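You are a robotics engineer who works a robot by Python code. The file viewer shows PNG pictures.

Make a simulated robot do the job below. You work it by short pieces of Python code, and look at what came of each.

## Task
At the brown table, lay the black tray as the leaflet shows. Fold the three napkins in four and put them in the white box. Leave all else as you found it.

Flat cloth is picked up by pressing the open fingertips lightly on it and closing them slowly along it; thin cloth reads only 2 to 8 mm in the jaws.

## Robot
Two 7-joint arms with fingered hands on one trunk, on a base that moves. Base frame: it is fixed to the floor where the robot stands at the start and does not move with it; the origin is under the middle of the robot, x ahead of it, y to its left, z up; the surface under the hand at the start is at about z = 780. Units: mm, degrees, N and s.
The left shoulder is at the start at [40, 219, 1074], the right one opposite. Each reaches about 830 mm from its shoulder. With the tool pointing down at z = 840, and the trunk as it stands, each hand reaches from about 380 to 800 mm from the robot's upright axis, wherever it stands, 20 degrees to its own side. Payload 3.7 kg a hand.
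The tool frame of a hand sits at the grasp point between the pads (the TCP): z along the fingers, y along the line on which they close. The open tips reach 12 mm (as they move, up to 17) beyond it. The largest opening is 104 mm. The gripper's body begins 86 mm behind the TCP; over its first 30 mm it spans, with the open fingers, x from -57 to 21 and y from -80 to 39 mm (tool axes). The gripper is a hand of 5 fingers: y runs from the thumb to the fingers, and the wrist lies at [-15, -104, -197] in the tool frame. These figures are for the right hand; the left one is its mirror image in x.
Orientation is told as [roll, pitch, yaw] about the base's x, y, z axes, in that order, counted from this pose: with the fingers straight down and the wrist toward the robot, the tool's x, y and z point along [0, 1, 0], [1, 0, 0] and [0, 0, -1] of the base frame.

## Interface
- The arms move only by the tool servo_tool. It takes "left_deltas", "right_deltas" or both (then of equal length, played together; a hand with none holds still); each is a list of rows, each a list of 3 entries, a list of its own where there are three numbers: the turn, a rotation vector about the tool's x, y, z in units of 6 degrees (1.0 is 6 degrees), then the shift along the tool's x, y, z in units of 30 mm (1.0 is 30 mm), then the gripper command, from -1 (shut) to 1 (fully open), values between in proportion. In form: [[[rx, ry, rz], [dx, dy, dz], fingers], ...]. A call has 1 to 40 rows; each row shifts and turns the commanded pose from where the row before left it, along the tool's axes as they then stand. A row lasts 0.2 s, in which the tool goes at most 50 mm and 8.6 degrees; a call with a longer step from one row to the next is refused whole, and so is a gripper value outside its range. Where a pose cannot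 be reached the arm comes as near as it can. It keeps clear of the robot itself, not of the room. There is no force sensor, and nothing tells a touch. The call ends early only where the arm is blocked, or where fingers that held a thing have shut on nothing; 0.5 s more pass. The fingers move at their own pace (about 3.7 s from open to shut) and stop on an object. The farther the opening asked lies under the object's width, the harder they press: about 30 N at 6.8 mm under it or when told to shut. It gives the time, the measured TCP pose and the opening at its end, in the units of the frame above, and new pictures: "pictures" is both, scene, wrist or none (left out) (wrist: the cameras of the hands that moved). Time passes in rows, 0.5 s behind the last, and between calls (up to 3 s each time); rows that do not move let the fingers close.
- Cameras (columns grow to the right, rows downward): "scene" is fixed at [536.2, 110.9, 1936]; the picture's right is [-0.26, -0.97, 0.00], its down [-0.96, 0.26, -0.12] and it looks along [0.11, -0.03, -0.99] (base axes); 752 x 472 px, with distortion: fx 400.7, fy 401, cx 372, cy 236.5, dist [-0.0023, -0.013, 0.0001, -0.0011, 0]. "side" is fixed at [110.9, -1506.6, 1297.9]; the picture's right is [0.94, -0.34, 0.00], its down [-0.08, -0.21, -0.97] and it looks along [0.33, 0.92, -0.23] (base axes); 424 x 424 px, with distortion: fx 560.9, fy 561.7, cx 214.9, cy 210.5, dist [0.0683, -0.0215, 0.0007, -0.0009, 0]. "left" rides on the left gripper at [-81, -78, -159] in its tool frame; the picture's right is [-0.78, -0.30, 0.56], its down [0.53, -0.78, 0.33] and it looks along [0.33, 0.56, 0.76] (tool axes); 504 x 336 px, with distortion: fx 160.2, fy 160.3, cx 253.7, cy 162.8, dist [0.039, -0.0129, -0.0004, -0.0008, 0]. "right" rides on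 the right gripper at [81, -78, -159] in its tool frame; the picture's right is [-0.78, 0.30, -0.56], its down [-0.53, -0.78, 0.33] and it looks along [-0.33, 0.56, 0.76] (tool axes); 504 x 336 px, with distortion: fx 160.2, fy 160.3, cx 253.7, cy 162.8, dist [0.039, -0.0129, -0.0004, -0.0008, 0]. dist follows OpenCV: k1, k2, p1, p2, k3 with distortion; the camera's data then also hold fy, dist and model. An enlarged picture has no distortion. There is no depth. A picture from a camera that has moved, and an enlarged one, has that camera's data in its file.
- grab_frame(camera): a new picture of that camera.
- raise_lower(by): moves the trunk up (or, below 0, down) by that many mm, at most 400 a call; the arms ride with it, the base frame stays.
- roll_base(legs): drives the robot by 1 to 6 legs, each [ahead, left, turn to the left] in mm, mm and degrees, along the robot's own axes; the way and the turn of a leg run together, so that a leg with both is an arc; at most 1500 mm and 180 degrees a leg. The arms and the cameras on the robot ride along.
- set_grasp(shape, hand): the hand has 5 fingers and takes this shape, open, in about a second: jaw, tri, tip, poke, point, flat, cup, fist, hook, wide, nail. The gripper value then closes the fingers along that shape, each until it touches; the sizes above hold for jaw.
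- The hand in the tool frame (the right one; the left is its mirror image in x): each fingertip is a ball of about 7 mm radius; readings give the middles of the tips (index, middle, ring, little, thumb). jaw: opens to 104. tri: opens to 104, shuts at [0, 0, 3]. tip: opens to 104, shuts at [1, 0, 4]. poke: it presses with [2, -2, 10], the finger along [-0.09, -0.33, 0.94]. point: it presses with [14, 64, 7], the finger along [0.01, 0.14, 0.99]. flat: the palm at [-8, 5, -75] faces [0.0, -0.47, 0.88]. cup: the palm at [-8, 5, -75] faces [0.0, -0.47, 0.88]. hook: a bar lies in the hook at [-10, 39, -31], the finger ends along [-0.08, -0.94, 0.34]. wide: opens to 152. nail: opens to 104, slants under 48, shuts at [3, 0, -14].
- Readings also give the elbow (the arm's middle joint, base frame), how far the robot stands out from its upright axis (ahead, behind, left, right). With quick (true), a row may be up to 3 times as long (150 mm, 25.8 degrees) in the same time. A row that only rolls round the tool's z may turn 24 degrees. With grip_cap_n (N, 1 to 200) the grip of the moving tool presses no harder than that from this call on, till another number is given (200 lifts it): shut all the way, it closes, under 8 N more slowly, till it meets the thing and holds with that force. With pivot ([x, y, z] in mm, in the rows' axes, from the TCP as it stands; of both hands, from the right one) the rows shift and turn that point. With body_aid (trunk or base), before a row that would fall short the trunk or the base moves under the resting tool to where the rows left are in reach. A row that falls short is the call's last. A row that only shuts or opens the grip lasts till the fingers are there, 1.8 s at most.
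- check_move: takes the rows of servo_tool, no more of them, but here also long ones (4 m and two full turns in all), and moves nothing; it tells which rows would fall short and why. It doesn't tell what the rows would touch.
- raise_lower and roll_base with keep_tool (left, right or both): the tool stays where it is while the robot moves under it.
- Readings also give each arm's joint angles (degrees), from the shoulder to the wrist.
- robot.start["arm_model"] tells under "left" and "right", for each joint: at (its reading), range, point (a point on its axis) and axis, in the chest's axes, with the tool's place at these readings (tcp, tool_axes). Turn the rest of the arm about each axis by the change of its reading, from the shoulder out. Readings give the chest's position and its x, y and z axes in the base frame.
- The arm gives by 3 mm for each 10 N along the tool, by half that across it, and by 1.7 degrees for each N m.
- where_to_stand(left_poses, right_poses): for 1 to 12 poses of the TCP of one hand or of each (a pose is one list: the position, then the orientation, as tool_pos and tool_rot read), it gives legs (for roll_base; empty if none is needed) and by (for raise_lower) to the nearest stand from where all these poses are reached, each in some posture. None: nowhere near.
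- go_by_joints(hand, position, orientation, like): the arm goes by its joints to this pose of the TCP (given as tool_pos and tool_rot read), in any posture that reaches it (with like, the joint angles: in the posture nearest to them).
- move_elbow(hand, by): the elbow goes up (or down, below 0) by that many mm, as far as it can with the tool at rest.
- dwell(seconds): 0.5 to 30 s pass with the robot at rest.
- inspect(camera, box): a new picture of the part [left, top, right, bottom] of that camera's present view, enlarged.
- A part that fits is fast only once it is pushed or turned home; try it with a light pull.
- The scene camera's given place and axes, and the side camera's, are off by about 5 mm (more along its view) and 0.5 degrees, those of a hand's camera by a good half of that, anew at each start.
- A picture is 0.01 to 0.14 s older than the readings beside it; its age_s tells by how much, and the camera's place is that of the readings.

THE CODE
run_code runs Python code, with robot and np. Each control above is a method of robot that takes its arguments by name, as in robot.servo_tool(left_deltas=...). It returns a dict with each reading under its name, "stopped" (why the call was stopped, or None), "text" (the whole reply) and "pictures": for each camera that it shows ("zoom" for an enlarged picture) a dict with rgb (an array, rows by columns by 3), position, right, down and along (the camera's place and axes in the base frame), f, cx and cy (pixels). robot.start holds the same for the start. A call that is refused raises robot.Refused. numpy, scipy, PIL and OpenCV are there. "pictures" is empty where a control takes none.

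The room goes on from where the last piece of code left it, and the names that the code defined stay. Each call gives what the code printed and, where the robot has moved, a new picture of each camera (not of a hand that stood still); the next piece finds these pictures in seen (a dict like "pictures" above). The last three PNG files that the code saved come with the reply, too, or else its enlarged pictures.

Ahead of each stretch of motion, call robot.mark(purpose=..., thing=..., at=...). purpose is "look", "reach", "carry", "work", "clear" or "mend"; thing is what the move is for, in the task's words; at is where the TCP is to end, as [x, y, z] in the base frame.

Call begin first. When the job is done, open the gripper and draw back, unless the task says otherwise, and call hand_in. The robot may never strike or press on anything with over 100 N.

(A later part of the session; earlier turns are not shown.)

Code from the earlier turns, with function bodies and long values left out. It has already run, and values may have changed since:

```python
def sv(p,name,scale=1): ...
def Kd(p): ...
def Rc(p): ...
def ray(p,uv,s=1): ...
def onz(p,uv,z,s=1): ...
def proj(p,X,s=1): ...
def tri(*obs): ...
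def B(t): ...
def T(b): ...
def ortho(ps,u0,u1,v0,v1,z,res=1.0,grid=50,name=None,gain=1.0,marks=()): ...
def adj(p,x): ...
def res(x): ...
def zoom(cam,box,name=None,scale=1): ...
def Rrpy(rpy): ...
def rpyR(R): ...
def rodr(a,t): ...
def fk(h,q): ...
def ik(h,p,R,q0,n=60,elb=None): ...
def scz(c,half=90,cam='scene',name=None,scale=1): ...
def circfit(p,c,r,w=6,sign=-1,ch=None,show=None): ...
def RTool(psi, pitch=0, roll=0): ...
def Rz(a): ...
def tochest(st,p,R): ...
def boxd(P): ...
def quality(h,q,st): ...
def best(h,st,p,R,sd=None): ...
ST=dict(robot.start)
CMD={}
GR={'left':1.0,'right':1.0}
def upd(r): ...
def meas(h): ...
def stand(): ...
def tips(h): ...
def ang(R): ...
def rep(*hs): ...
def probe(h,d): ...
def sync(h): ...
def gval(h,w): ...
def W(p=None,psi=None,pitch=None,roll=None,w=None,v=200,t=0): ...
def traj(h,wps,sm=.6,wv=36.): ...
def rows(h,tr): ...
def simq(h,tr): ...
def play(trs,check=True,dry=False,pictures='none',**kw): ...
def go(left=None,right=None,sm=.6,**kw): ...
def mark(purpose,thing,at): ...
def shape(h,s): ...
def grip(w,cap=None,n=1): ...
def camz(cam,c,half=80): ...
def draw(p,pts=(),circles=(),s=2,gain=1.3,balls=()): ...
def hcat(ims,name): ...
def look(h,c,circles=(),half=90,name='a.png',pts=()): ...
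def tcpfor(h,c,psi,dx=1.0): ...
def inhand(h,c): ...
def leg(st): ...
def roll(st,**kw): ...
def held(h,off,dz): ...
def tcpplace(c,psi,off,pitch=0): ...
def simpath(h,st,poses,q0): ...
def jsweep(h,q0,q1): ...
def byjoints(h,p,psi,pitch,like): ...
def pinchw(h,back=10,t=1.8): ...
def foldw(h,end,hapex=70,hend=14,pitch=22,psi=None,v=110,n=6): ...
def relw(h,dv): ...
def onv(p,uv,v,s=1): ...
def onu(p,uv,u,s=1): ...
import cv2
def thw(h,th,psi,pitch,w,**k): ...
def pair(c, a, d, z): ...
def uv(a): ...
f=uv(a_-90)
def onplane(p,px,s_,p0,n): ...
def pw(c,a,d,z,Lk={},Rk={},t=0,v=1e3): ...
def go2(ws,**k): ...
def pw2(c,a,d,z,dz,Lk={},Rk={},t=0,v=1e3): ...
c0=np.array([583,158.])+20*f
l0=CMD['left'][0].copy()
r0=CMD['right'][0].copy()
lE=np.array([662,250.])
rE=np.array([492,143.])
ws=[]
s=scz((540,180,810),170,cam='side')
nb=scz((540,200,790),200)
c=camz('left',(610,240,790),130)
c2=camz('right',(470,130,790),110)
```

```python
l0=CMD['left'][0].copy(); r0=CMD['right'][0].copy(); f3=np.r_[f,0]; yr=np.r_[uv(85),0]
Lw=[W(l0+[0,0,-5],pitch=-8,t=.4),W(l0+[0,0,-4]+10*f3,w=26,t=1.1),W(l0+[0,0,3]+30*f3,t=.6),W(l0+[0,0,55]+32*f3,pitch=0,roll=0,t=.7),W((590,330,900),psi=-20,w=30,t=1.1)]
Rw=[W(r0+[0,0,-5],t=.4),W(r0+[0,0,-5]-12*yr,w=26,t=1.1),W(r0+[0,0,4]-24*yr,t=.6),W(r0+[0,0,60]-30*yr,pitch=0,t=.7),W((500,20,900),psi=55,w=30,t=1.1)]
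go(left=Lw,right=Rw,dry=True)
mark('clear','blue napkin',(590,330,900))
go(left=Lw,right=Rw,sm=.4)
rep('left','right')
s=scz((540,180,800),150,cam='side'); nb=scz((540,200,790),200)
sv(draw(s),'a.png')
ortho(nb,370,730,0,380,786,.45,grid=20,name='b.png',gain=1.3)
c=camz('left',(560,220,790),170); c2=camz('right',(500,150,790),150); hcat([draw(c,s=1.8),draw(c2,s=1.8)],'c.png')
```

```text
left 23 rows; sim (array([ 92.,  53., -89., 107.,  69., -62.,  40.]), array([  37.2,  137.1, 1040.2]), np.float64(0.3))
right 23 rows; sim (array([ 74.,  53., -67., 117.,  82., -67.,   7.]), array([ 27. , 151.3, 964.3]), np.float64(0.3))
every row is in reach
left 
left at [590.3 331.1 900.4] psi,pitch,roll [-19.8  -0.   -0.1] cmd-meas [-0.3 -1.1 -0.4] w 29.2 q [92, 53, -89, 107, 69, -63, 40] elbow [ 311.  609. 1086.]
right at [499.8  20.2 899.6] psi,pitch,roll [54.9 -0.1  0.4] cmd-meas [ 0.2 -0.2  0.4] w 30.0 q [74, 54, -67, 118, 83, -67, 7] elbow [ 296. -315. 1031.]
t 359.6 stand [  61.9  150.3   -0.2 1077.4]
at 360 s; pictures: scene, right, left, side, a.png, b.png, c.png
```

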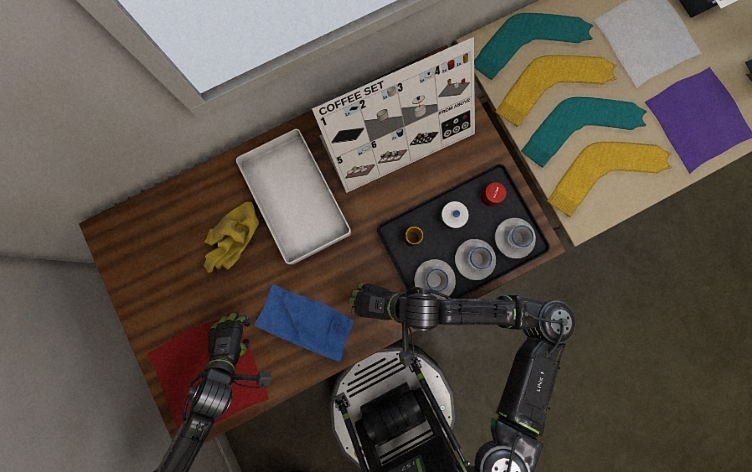

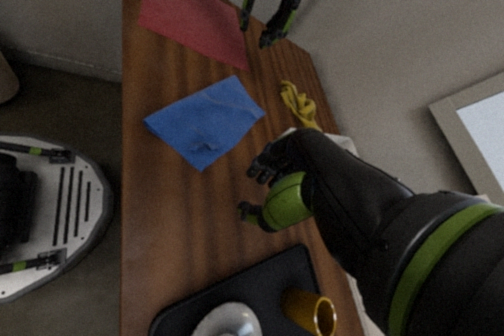

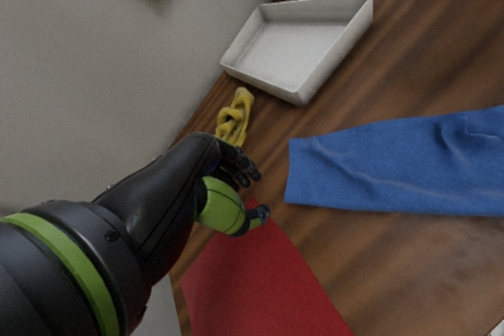

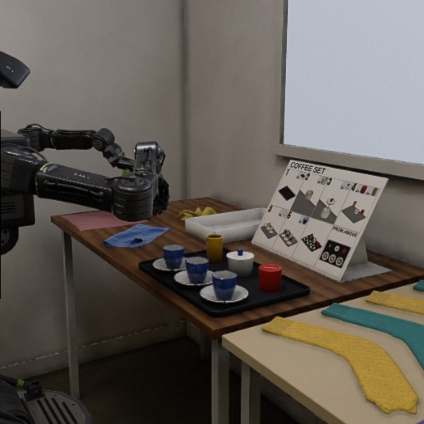

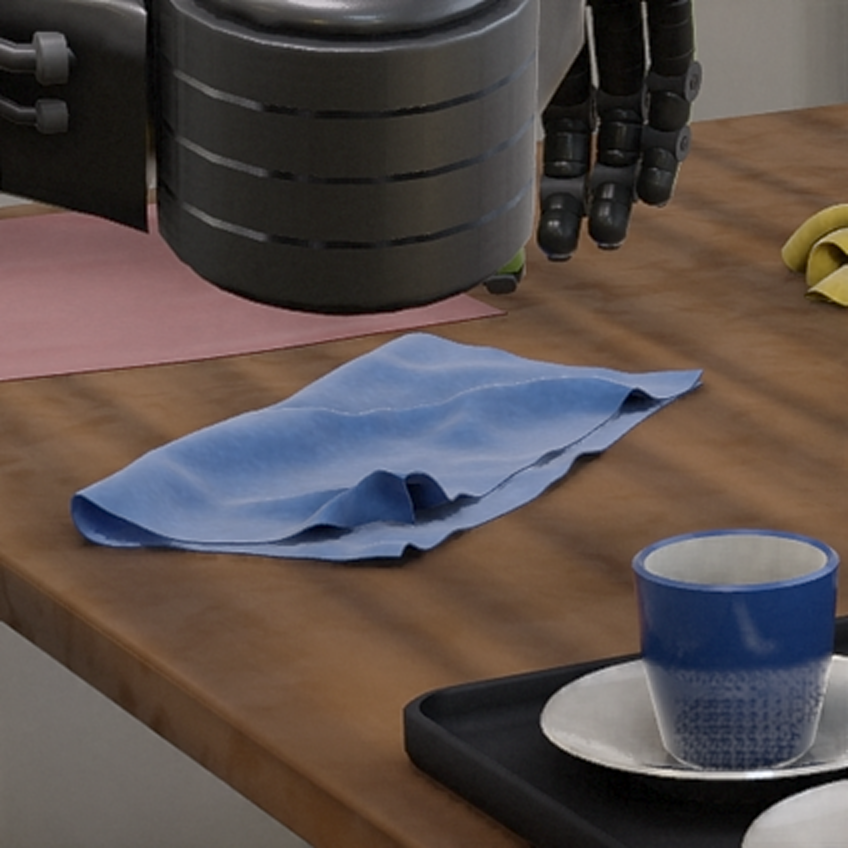

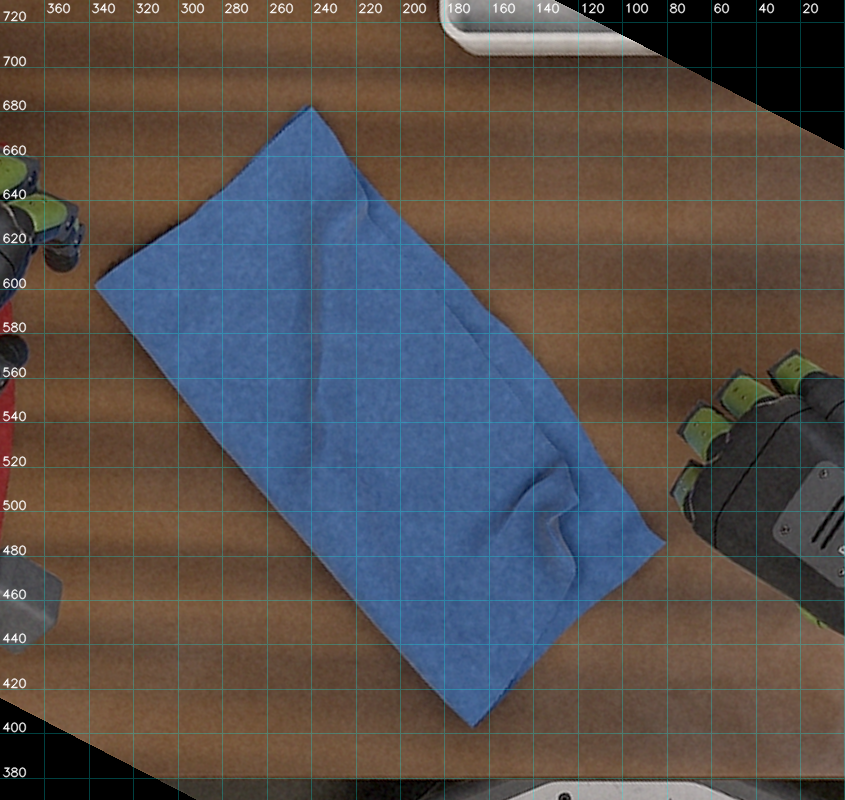

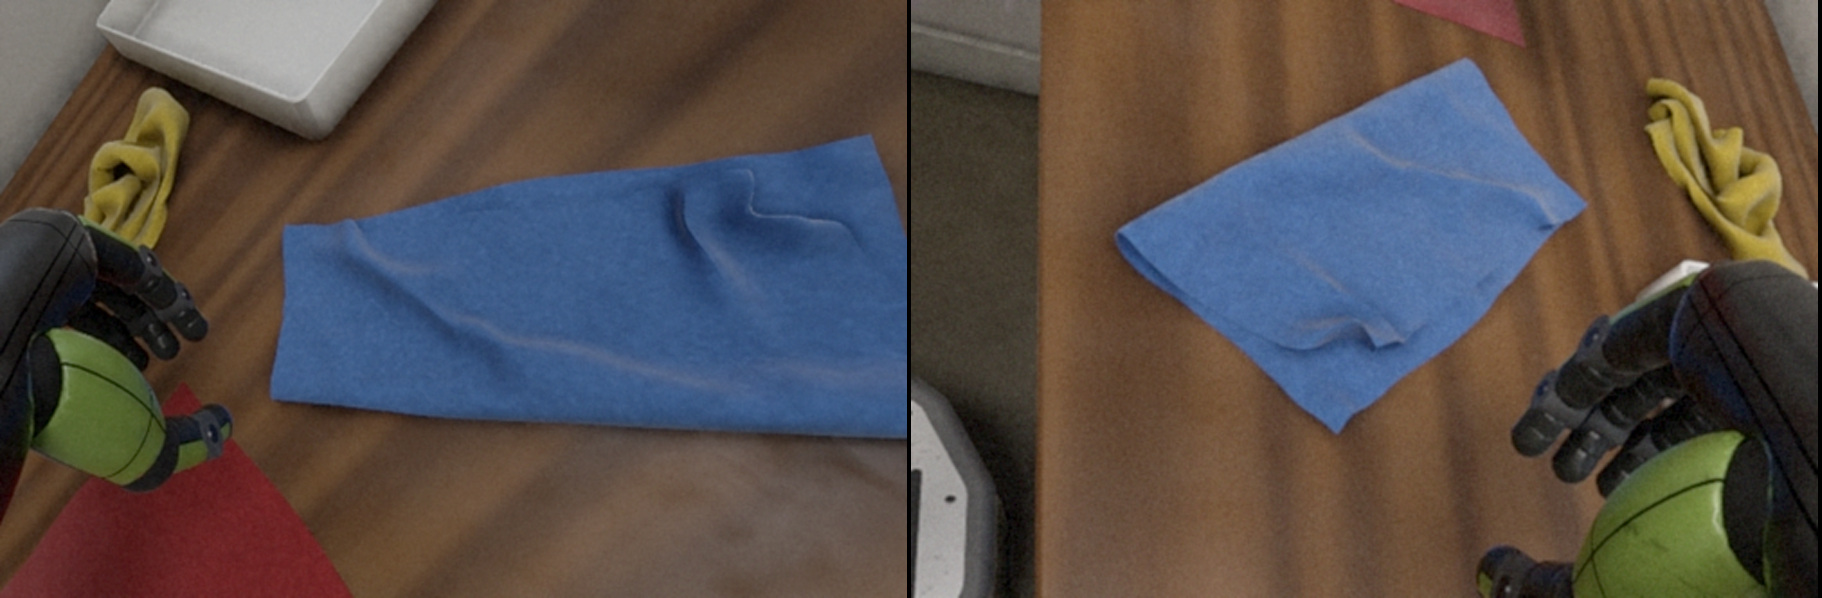

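```python
th=np.array([506.5,128,787.])
Lw=[W((565,252,830),psi=-25,pitch=2,w=22,v=130),W((563,250,805),v=60),W((563,250,796),v=25)]
Rw=[thw('right',th+[-3,-8,55],65,14,30,v=130),thw('right',th+[0,0,20],65,14,30,v=60)]
go(left=Lw,right=Rw,dry=True)
mark('work','blue napkin, smooth the corner',(495,100,790))
go(left=Lw,right=Rw,sm=.4)
rep('left','right'); print(np.round(tips('right'),1))
a,b=look('right',(503,128,790),half=60,name='a.png',pts=[(506.5,128,785)])
```

```text
left 12 rows; sim (array([ 80.,  44., -94., 110.,  48., -56.,  55.]), array([  32.8,  168.1, 1034. ]), np.float64(0.2))
right 12 rows; sim (array([ 61.,  38., -72., 109.,  67., -45.,   1.]), array([ 27. , 159.6, 957.4]), np.float64(0.3))
every row is in reach
left 
left at [562.9 250.4 797. ] psi,pitch,roll [-25.    2.   -0.1] cmd-meas [ 0.1 -0.4 -1. ] w 22.1 q [80, 44, -94, 111, 48, -56, 55] elbow [ 342.  574. 1034.]
right at [515.  147.3 814.9] psi,pitch,roll [64.8 13.7  0. ] cmd-meas [0.7 0.3 0.6] w 30.0 q [62, 39, -73, 110, 67, -46, 3] elbow [ 331. -253.  959.]
t 362.3 stand [  61.9  150.3   -0.2 1074.4]
[[518.9 169.1 816.4]
 [534.5 162.5 816. ]
 [549.6 155.  820.7]
 [563.  147.1 832.2]
 [506.6 127.6 806.2]]
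at 362 s; pictures: scene, right, left, side, a.png
```

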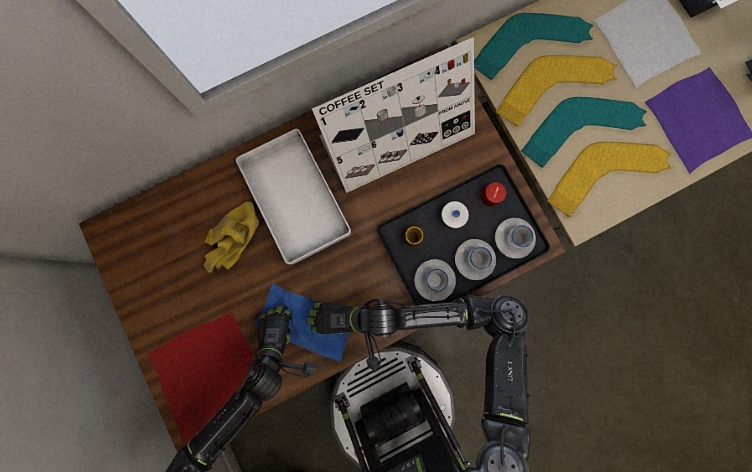

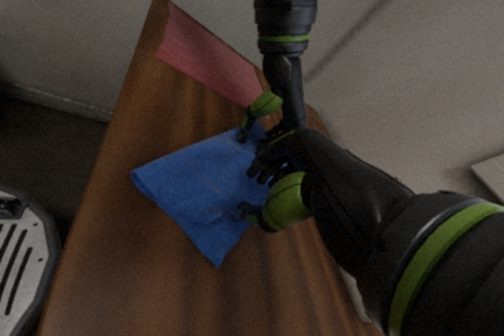

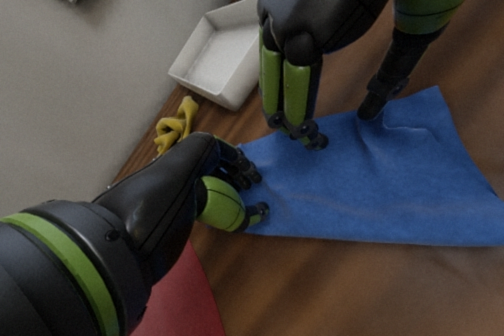

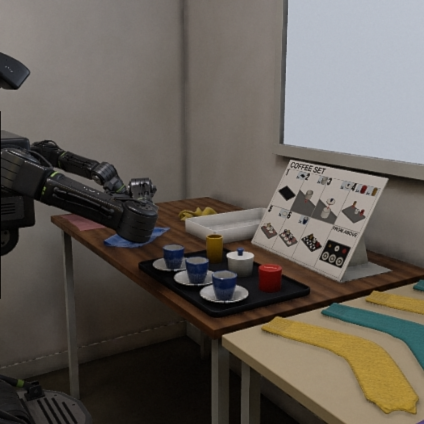

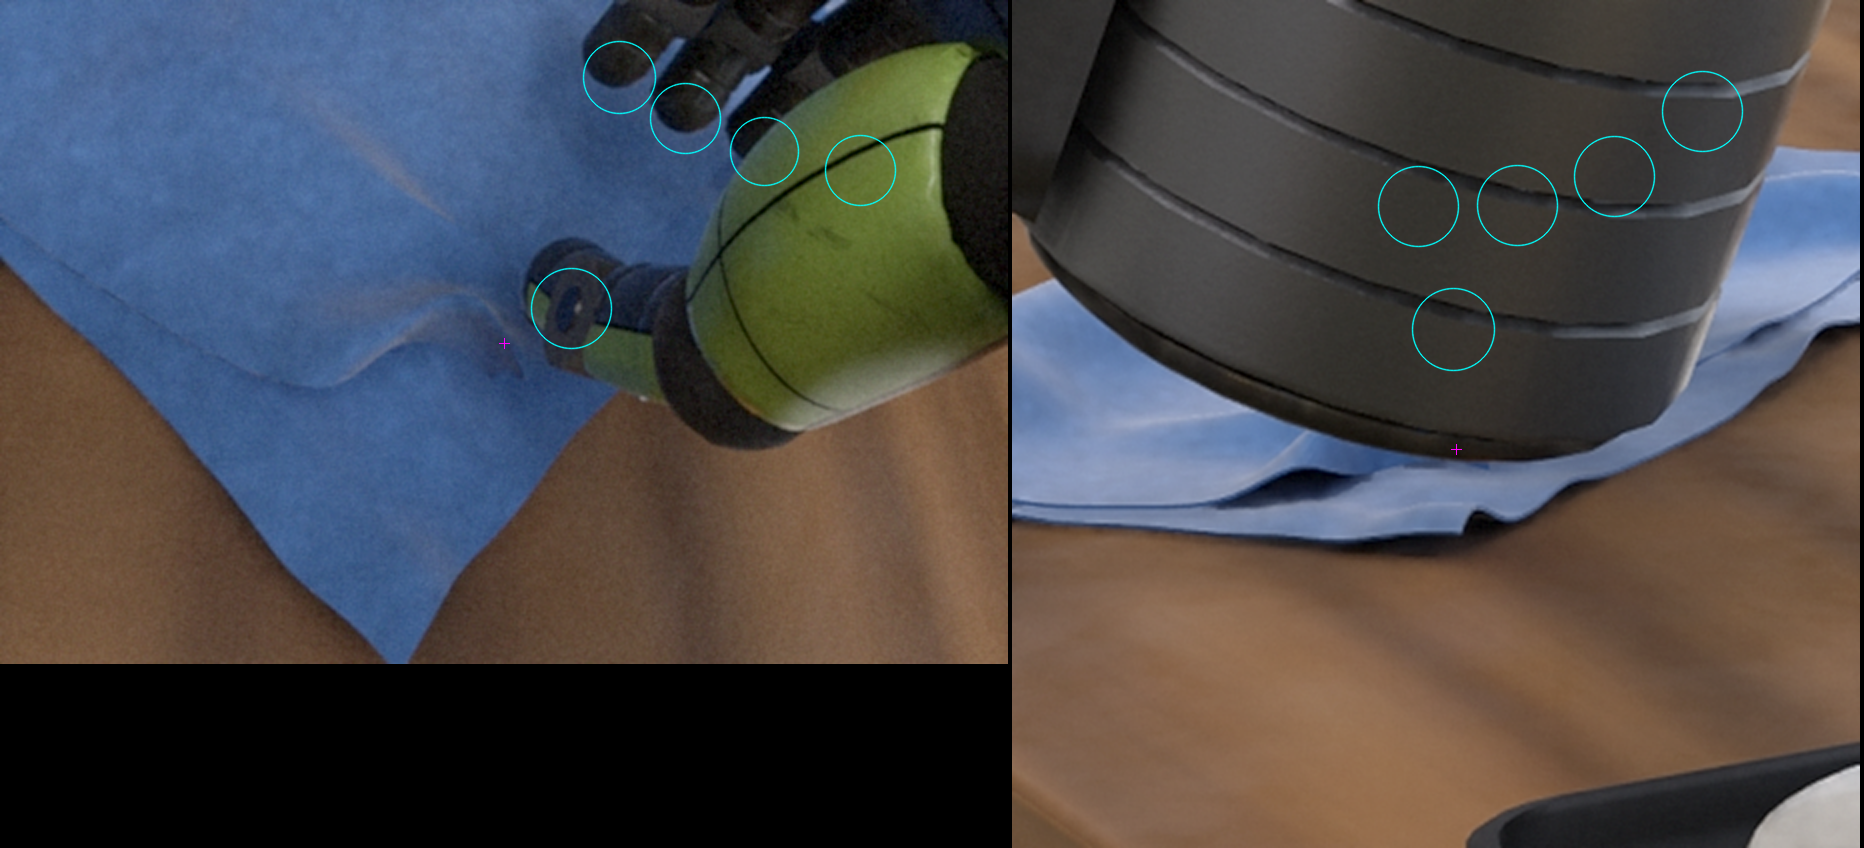

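```python
th=np.array([506.5,127,787.]); th2=np.array([491,94,787.])
go(left=[W((563,250,794.5),t=.4)],right=[thw('right',th,65,14,30,v=35),W(t=.2),thw('right',th2,65,14,30,v=35)],sm=.3)
rep('left','right'); print(np.round(tips('right'),1))
a=camz('right',(497,115,788),70); b=camz('left',(497,115,788),80); hcat([draw(a,s=1.8),draw(b,s=1.8)],'a.png')
```

```text
left at [562.6 250.  795.3] psi,pitch,roll [-25.    2.   -0.1] cmd-meas [ 0.4 -0.  -0.8] w 22.7 q [80, 44, -94, 111, 48, -56, 55] elbow [ 342.  574. 1033.]
right at [499.6 113.  795.9] psi,pitch,roll [64.8 13.7 -0.1] cmd-meas [ 0.6  0.6 -0.4] w 30.5 q [58, 46, -73, 114, 68, -42, -1] elbow [ 304. -283.  957.]
t 365.7 stand [  61.9  150.3   -0.2 1074.5]
[[503.5 134.7 797.4]
 [519.1 128.2 797. ]
 [534.2 120.7 801.8]
 [547.5 112.8 813.3]
 [491.2  93.2 787.2]]
at 366 s; pictures: scene, right, side, a.png
```

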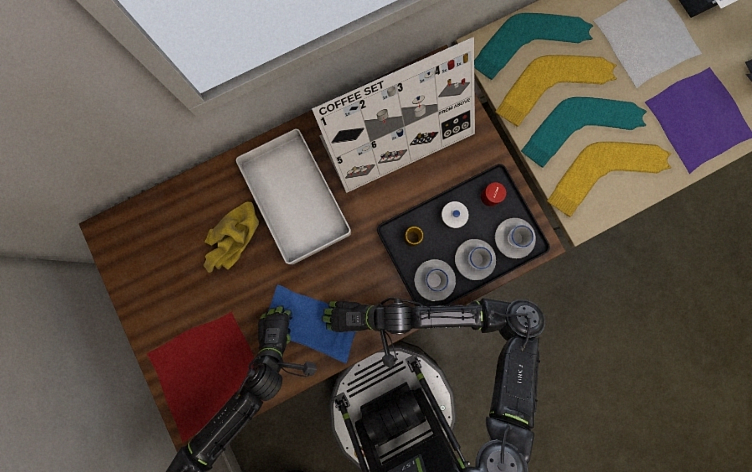

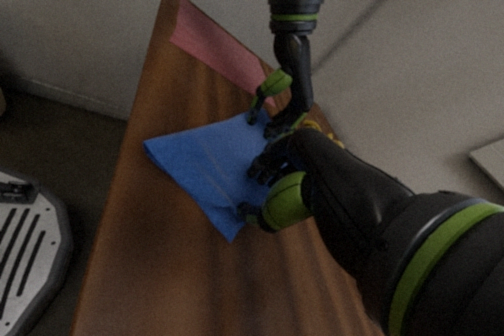

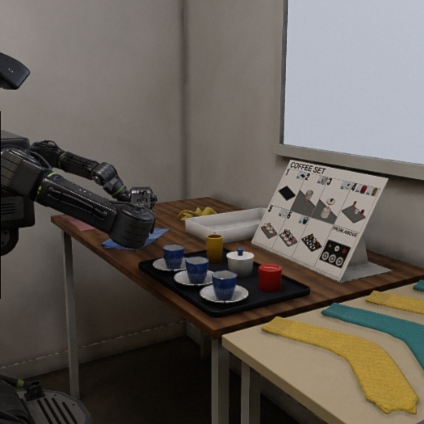

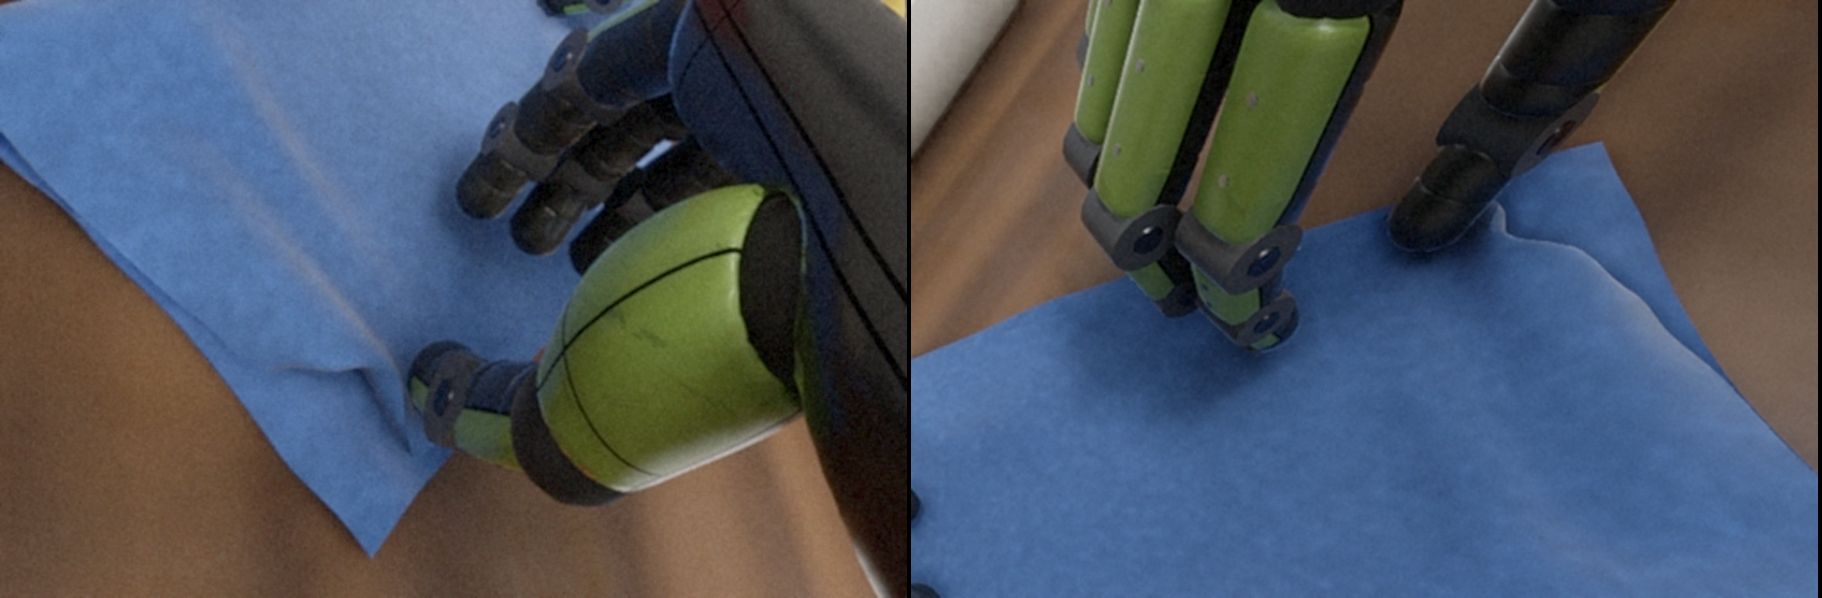

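```python
def fiw(h,ix,psi,pitch,w,**k):  # place the index tip
    R=RTool(psi,pitch); sx=6 if h=='right' else -6
    return W(np.array(ix,float)-R@[sx,(w/2+7),4],psi,pitch,0,w=w,**k)
Rw=[fiw('right',(499,137,797),65,-8,30,t=.6),fiw('right',(496,133,786.3),65,-8,30,t=.5),fiw('right',(470,74,786.3),65,-8,30,v=45),fiw('right',(470,66,815),65,-4,30,v=70)]
go(left=[W((563,250,792),t=.4)],right=Rw,sm=.3)
rep('left','right')
mark('reach','blue napkin',(510,240,793))
go(left=[W((563,255,830),v=80),W((500,300,870),psi=5,w=30,v=130)],right=[W((500,40,860),psi=68,pitch=2,v=100)],sm=.4)
s=scz((540,170,800),150,cam='side'); nb=scz((540,200,790),200)
sv(draw(s),'a.png')
ortho(nb,370,730,0,380,786,.45,grid=20,name='b.png',gain=1.3)
c=camz('left',(540,200,790),150); c2=camz('right',(500,150,790),130); hcat([draw(c,s=1.8),draw(c2,s=1.8)],'c.png')
```

```text
left at [563.1 250.3 795.6] psi,pitch,roll [-24.9   1.9  -0.1] cmd-meas [-0.1 -0.3 -3.6] w 21.6 q [80, 44, -94, 110, 48, -56, 55] elbow [ 342.  573. 1034.]
right at [465.9  43.7 821. ] psi,pitch,roll [65.1 -3.8 -0.2] cmd-meas [ 0.4  0.1 -0.5] w 30.5 q [68, 51, -74, 119, 77, -62, 1] elbow [ 302. -303. 1002.]
t 369.6 stand [  61.9  150.3   -0.2 1076.2]
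at 372 s; pictures: scene, right, left, side, a.png, b.png, c.png
```

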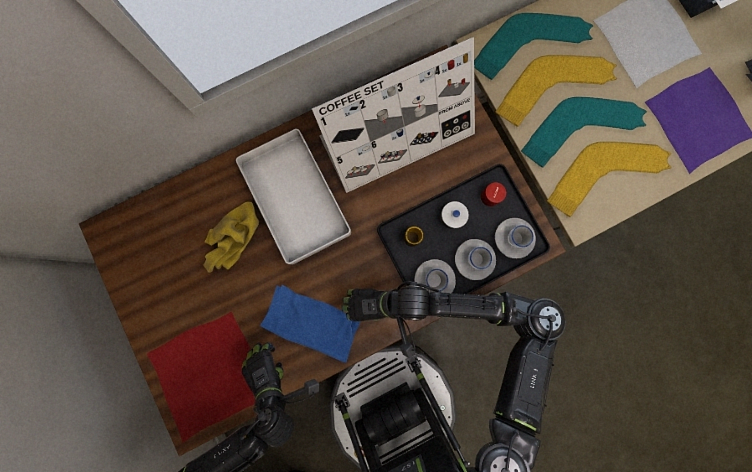

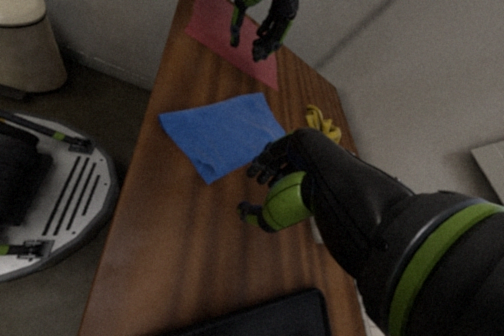

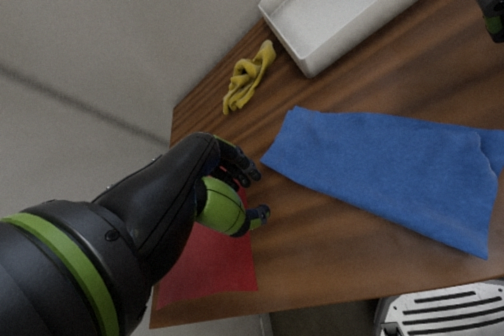

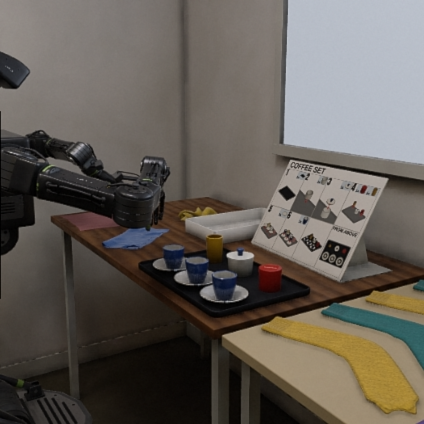

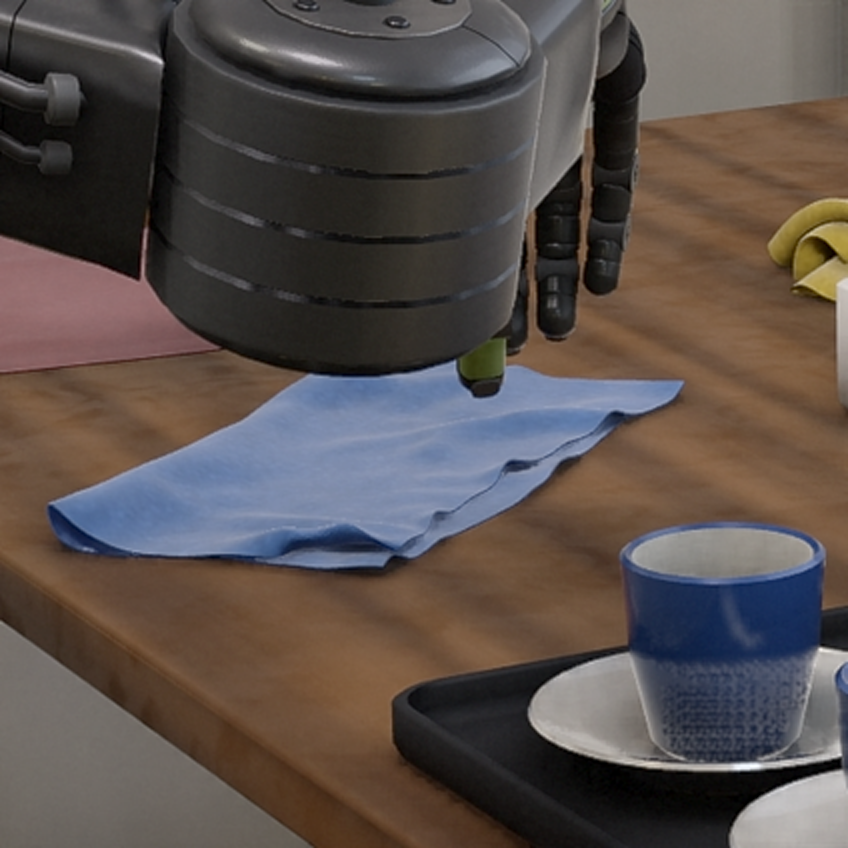

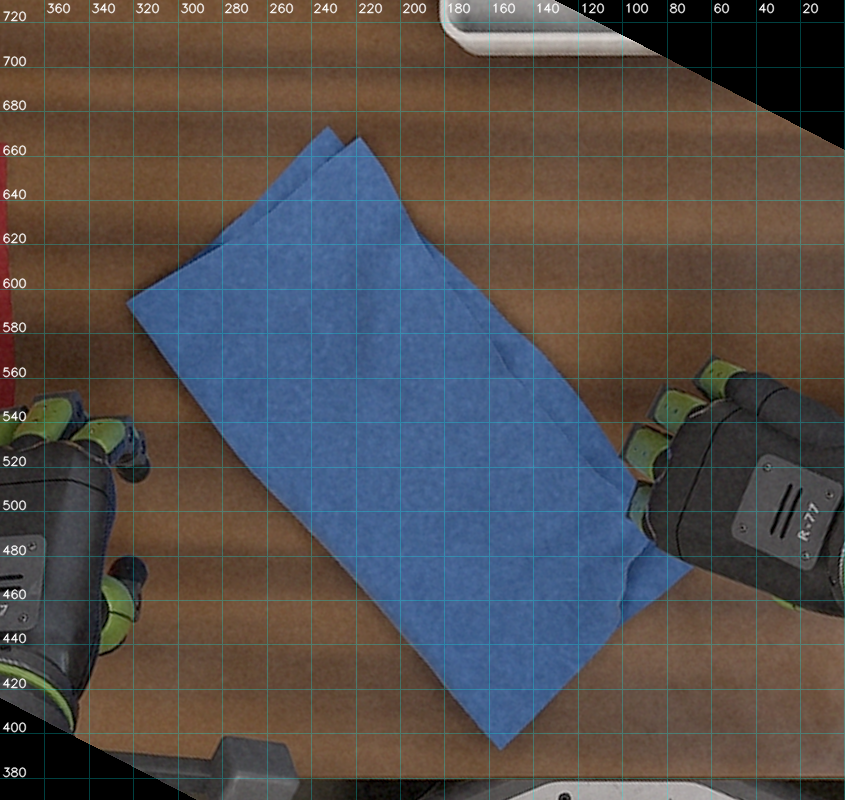

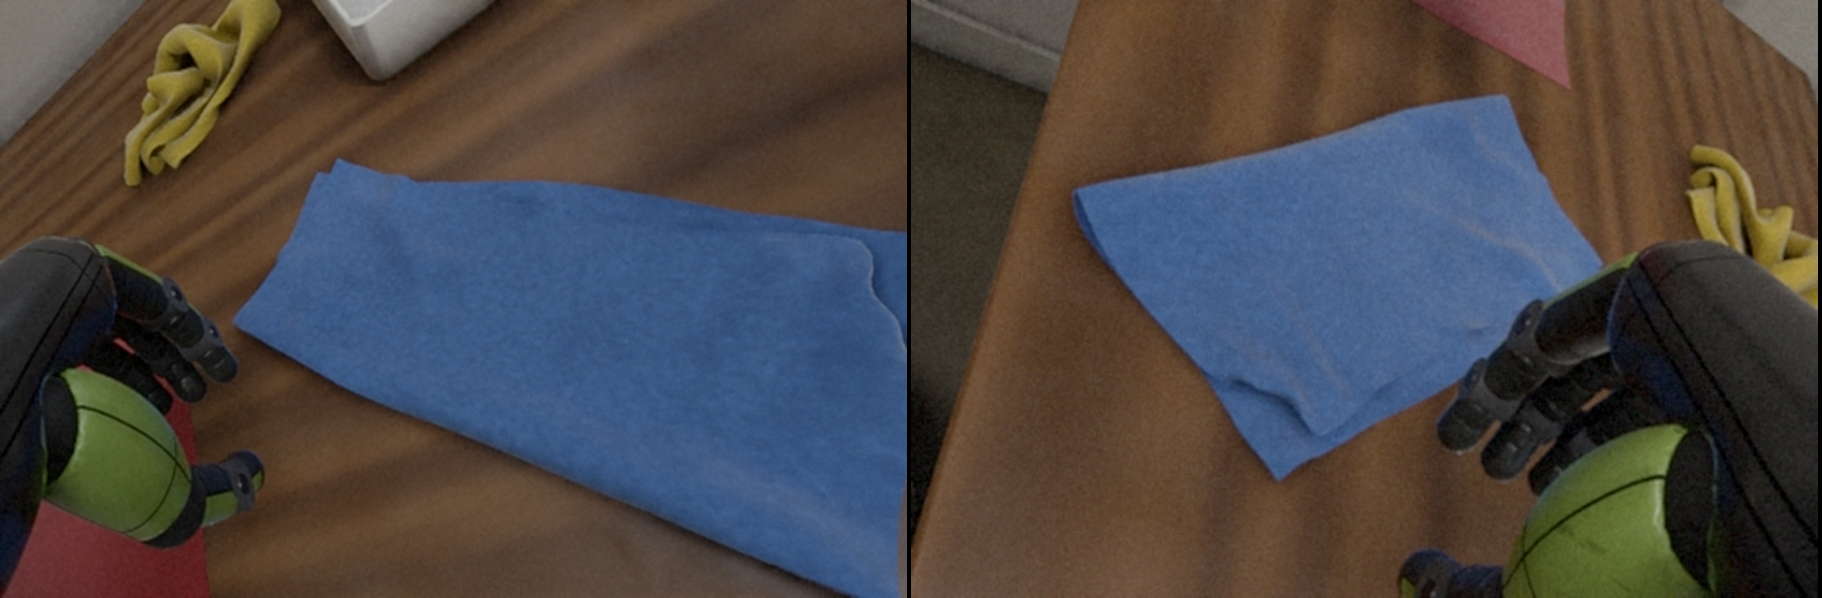

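```python
def chk(l,r):
    tr={'left':traj('left',[l],.2),'right':traj('right',[r],.2)}
    n=max(len(t) for t in tr.values()); tr={h:np.vstack([t,np.repeat(t[-1:],n-len(t),0)]) for h,t in tr.items()}
    return robot.check_move(**{h+'_deltas':rows(h,t) for h,t in tr.items()})['text'].split('fingertips')[0][:260].replace('\n',' | ')
cm=np.array([531,195.])
for d in (90,):
  for aL,aR,rl,pL,pR in [(10,10,0,2,2),(20,20,0,2,2),(30,30,0,2,2),(40,40,0,2,2),(20,20,8,2,2),(25,25,8,2,2),(30,30,6,2,2),(20,20,0,15,-10),(15,15,0,20,-10)]:
    l,r=pair(cm,130,d,800)
    print(d,aL,aR,rl,pL,pR,chk(W(l,40-aL,pL,-rl),W(r,40+aR,pR,rl)))
```

```text
90 10 10 0 2 2 every row is in reach | left 
90 20 20 0 2 2 every row is in reach | left 
90 30 30 0 2 2 every row is in reach | left 
90 40 40 0 2 2 every row is in reach | left 
90 20 20 8 2 2 every row is in reach | left 
90 25 25 8 2 2 every row is in reach | left 
90 30 30 6 2 2 every row is in reach | left 
90 20 20 0 15 -10 every row is in reach | left 
90 15 15 0 20 -10 every row is in reach | left
at 372 s; pictures: scene, side
```

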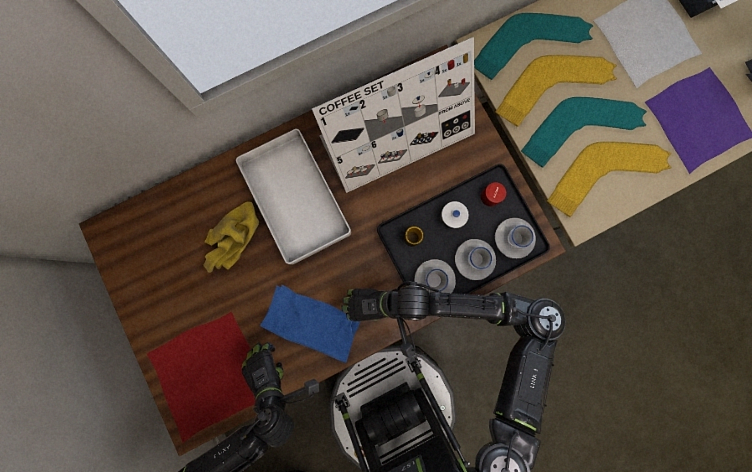

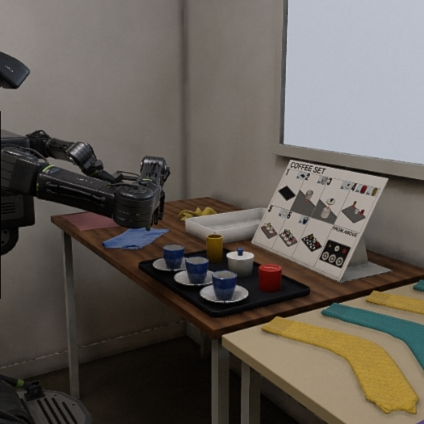

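```python
def hballs(h,p,R,w=0):
    g=w/2; S=[]
    def seg(a,b,ra,rb,n):
        for t in np.linspace(0,1,n): S.append(np.r_[np.array(a)+(np.array(b)-np.array(a))*t,ra+(rb-ra)*t])
    S.append([85,-85,-169,21]); seg((65,-88,-172),(25,-90,-172),10,10,4); seg((75,-105,-175),(30,-125,-190),7,7,4)
    for x0,x1,z0 in ((6,13,4),(-11,-7,4),(-27,-27,0),(-42,-46,-12)):
        seg((x0,7+g,z0),((x0+x1)/2,30+g*.75,-35+z0/2),8,12,5); seg(((x0+x1)/2,30+g*.75,-35+z0/2),(x1,26,-88),12,13,5)
    for x in (4,-18,-40): seg((x,18,-97),(x*.6-8,-50,-145),18,22,6)
    seg((0,-8-g,3),(2,-34-g*.6,-45),8,13,5); seg((2,-34-g*.6,-45),(2,-45,-105),14,21,5)
    S.append([-15,-72,-162,37]); S.append([-15,-104,-197,50])
    S=np.array(S,float)
    if h=='left': S[:,0]*=-1
    return np.array(p)+S[:,:3]@R.T,S[:,3]
def hgap(pl,Rl,pr,Rr,wl=0,wr=0):
    a,ra=hballs('left',pl,Rl,wl); b,rb=hballs('right',pr,Rr,wr)
    D=np.linalg.norm(a[:,None]-b[None],axis=2)-ra[:,None]-rb[None]; i=np.unravel_index(D.argmin(),D.shape); return round(D.min(),1),(int(i[0]),int(i[1]))
def drawh(p,s=1.5):
    im=draw(p,s=s)
    for h in ('left','right'):
        m=meas(h); P,r=hballs(h,m[0],m[1],30)
        for X,rr in zip(P,r):
            q=proj(p,B(X),s); d=np.dot(B(X)-p['position'],p['along']); cv2.circle(im,(int(q[0]),int(q[1])),int(rr*p['f']*s/d),(0,255,255),1,cv2.LINE_AA)
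    return im
sv(drawh(scz((440,280,950),130),1.6),'a.png'); sv(drawh(scz((480,0,950),130),1.6),'b.png')
c=robot.grab_frame(camera='right')['pictures']['right']
sv(drawh(scz((440,200,940),200,cam='side'),2.2),'c.png')
```

```text
at 372 s; pictures: a.png, b.png, c.png
```

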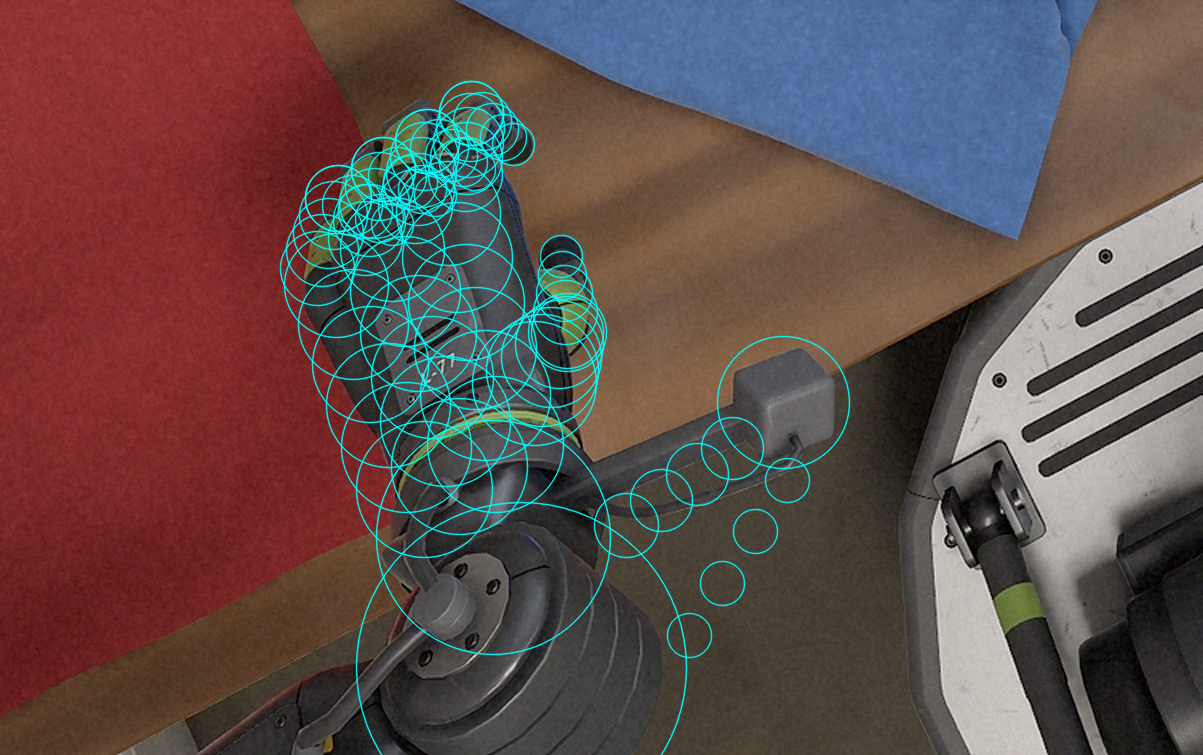

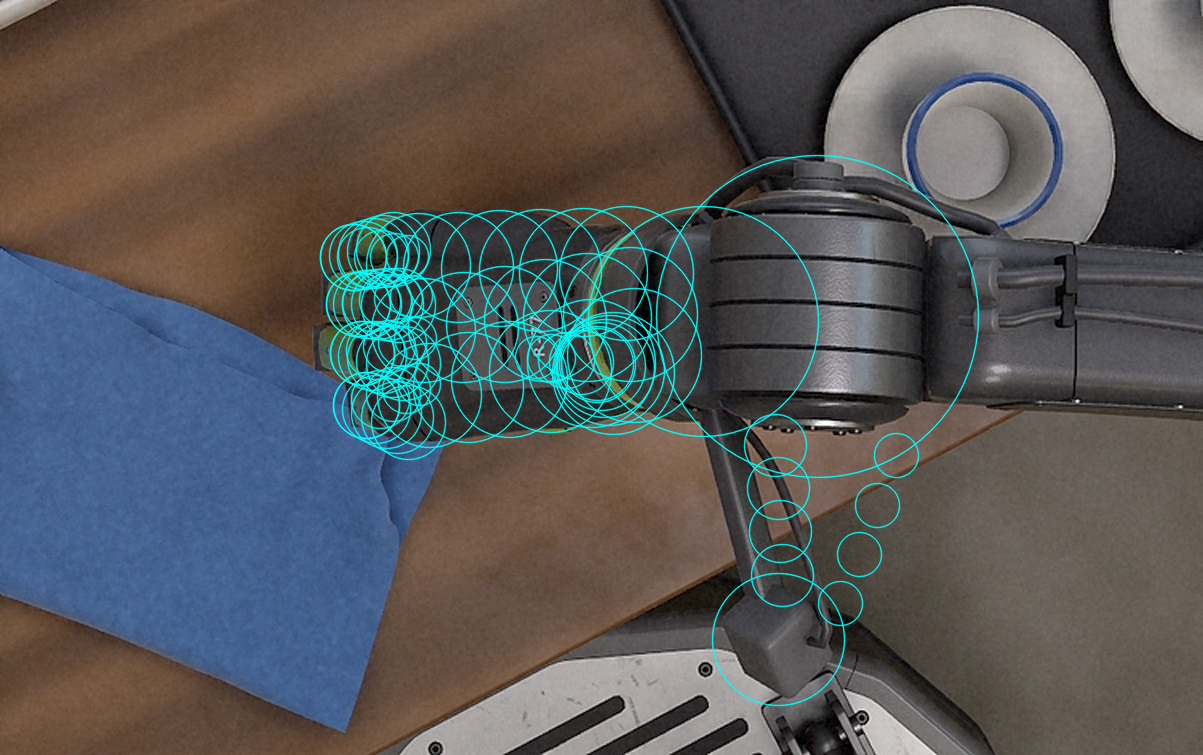

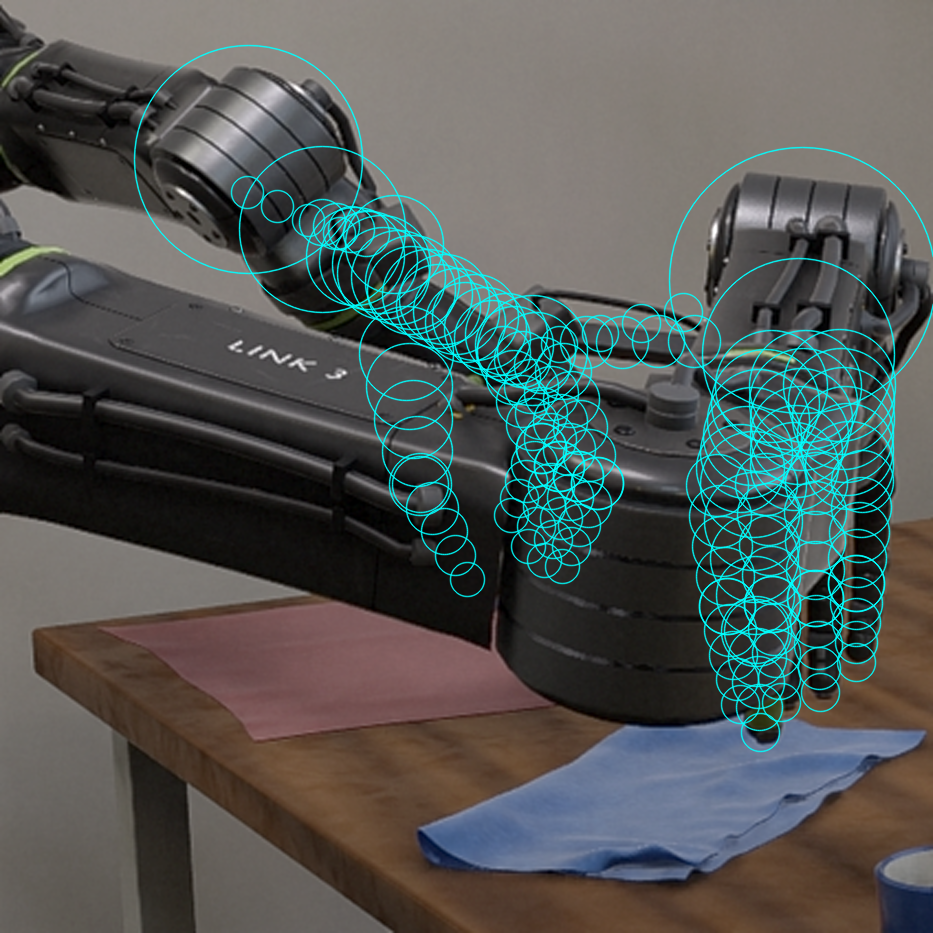

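```python
def hballs(h,p,R,w=0):
    g=w/2; S=[]
    def seg(a,b,ra,rb,n):
        for t in np.linspace(0,1,n): S.append(np.r_[np.array(a)+(np.array(b)-np.array(a))*t,ra+(rb-ra)*t])
    S.append([85,-85,-169,20]); seg((68,-83,-170),(20,-72,-163),9,9,4); seg((78,-98,-175),(35,-90,-175),6,6,4)
    for x0,x1,z0 in ((6,11,4),(-11,-7,4),(-27,-27,0),(-42,-46,-12)):
        seg((x0,7+g,z0),((x0+x1)/2,30+g*.75,-35+z0/2),8,11,5); seg(((x0+x1)/2,30+g*.75,-35+z0/2),(x1,26,-88),11,12,5)
    for x in (4,-18,-40): seg((x,18,-97),(x*.6-8,-50,-145),18,22,6)
    seg((0,-8-g,3),(2,-34-g*.6,-45),8,13,5); seg((2,-34-g*.6,-45),(2,-45,-105),14,19,5)
    S.append([-15,-72,-162,36]); S.append([-15,-104,-197,48])
    S=np.array(S,float)
    if h=='left': S[:,0]*=-1
    return np.array(p)+S[:,:3]@R.T,S[:,3]
def gapc(d,aL,aR,rL,rR,pL=2,pR=2,w=0,dx=0):
    return hgap((dx,d/2,0),RTool(-aL,pL,-rL),(0,-d/2,0),RTool(aR,pR,rR),w,w)
for cfg in [(20,20,0,0),(30,30,0,0),(35,35,0,0),(40,40,0,0),(20,20,8,8),(25,25,8,8),(30,30,6,6),(15,15,14,14),(20,20,12,12),(45,10,6,8),(40,15,8,8),(35,20,8,8),(25,25,10,10)]:
    print(cfg,gapc(88,*cfg),gapc(88,*cfg,w=30))
for cfg in [(20,20,0,0,15,-10),(20,20,4,4,12,-8),(15,15,4,4,20,-10),(15,15,6,6,2,25),(15,15,6,6,2,-20),(10,25,6,6,2,25)]: print(cfg,gapc(88,*cfg))
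```

```text
(20, 20, 0, 0) (np.float64(-30.4), (0, 0)) (np.float64(-30.4), (0, 0))
(30, 30, 0, 0) (np.float64(-8.4), (0, 0)) (np.float64(-8.4), (0, 0))
(35, 35, 0, 0) (np.float64(13.0), (0, 0)) (np.float64(6.1), (13, 13))
(40, 40, 0, 0) (np.float64(15.9), (13, 13)) (np.float64(1.5), (13, 13))
(20, 20, 8, 8) (np.float64(-3.6), (0, 0)) (np.float64(-3.6), (0, 0))
(25, 25, 8, 8) (np.float64(15.1), (0, 0)) (np.float64(15.1), (0, 0))
(30, 30, 6, 6) (np.float64(23.3), (0, 0)) (np.float64(17.3), (13, 13))
(15, 15, 14, 14) (np.float64(15.0), (0, 0)) (np.float64(15.0), (0, 0))
(20, 20, 12, 12) (np.float64(20.3), (0, 0)) (np.float64(20.3), (0, 0))
(45, 10, 6, 8) (np.float64(22.3), (0, 0)) (np.float64(22.3), (0, 0))
(40, 15, 8, 8) (np.float64(25.4), (0, 0)) (np.float64(24.3), (13, 13))
(35, 20, 8, 8) (np.float64(24.9), (0, 0)) (np.float64(23.0), (13, 13))
(25, 25, 10, 10) (np.float64(26.6), (0, 0)) (np.float64(26.6), (0, 0))
(20, 20, 0, 0, 15, -10) (np.float64(31.8), (13, 15))
(20, 20, 4, 4, 12, -8) (np.float64(25.4), (0, 0))
(15, 15, 4, 4, 20, -10) (np.float64(43.2), (13, 15))
(15, 15, 6, 6, 2, 25) (np.float64(39.7), (0, 0))
(15, 15, 6, 6, 2, -20) (np.float64(33.7), (0, 0))
(10, 25, 6, 6, 2, 25) (np.float64(48.9), (13, 13))
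at 372 s; pictures: none, as the robot has not moved
```

```python
def gaptr(L,R,sm=.6):
    tr={h:(traj(h,w,sm) if w else np.array([np.r_[CMD[h][0],ang(CMD[h][1]),GR[h]]])) for h,w in (('left',L),('right',R))}
    n=max(len(t) for t in tr.values()); tr={h:np.vstack([t,np.repeat(t[-1:],n-len(t),0)]) for h,t in tr.items()}
    g=[hgap(a[:3],RTool(*a[3:6]),b[:3],RTool(*b[3:6]),(a[6]+1)*52,(b[6]+1)*52) for a,b in zip(tr['left'],tr['right'])]
    i=int(np.argmin([x[0] for x in g])); return 'gap',float(g[i][0]),g[i][1],'row',i,'of',n
pl=np.array([501.5,227.]); pr=np.array([560.5,163.])
Lw=[W((*pl,830),psi=26,pitch=2,roll=-3,w=36,v=110),W((*pl,806),v=60)]
go(left=Lw,dry=True); print(gaptr(Lw,None))
for pL,aL in [(20,15),(25,15),(22,20),(25,22)]:
    print(pL,aL,[hgap((*pl,800),RTool(40-aL,pL,-4),(*pr,z),RTool(52,2,4),0,36) for z in (788,810,840,870)])
print(simpath('left',stand(),[(*pl,830,26,2),(*pl,793,26,2),(*pl,800,20,24),(*pl,950,20,24)],ST['left_joint angles']))
print(simpath('right',stand(),[(*pr,830,52,2),(*pr,788,52,2),(*pr,940,55,2)],ST['right_joint angles']))
```

```text
left 9 rows; sim (array([  78.,   27.,  -94.,  119.,   40., -103.,  116.]), array([  10.9,  142.8, 1016.7]), np.float64(0.1))
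every row is in reach
left 
('gap', 43.2, (0, 18), 'row', 8, 'of', 9)
20 15 [(np.float64(18.9), (0, 0)), (np.float64(30.9), (0, 0)), (np.float64(47.1), (13, 10)), (np.float64(51.4), (15, 9))]
25 15 [(np.float64(34.4), (0, 0)), (np.float64(47.5), (0, 0)), (np.float64(48.9), (13, 10)), (np.float64(53.4), (13, 9))]
22 20 [(np.float64(28.8), (0, 0)), (np.float64(40.7), (0, 0)), (np.float64(47.0), (13, 10)), (np.float64(51.9), (13, 9))]
25 22 [(np.float64(40.1), (0, 0)), (np.float64(48.4), (13, 12)), (np.float64(48.1), (13, 10)), (np.float64(52.6), (13, 9))]
[([81, 26, -92, 119, 45, -107, 114], [8, 141, 1032], 0.2), ([78, 25, -95, 117, 41, -104, 116], [11, 140, 1013], 0.1), ([84, 18, -114, 123, 23, -112, 128], [3, 130, 1037], 0.1), ([107, 20, -103, 130, 49, -112, 124], [3, 130, 1163], 0.2)]
[([72, 27, -76, 98, 63, -60, 19], [46, 144, 990], 0.2), ([68, 27, -78, 96, 59, -56, 18], [48, 142, 970], 0.1), ([83, 26, -70, 97, 76, -70, 15], [45, 145, 1047], 0.0)]
at 372 s; pictures: scene, side
```

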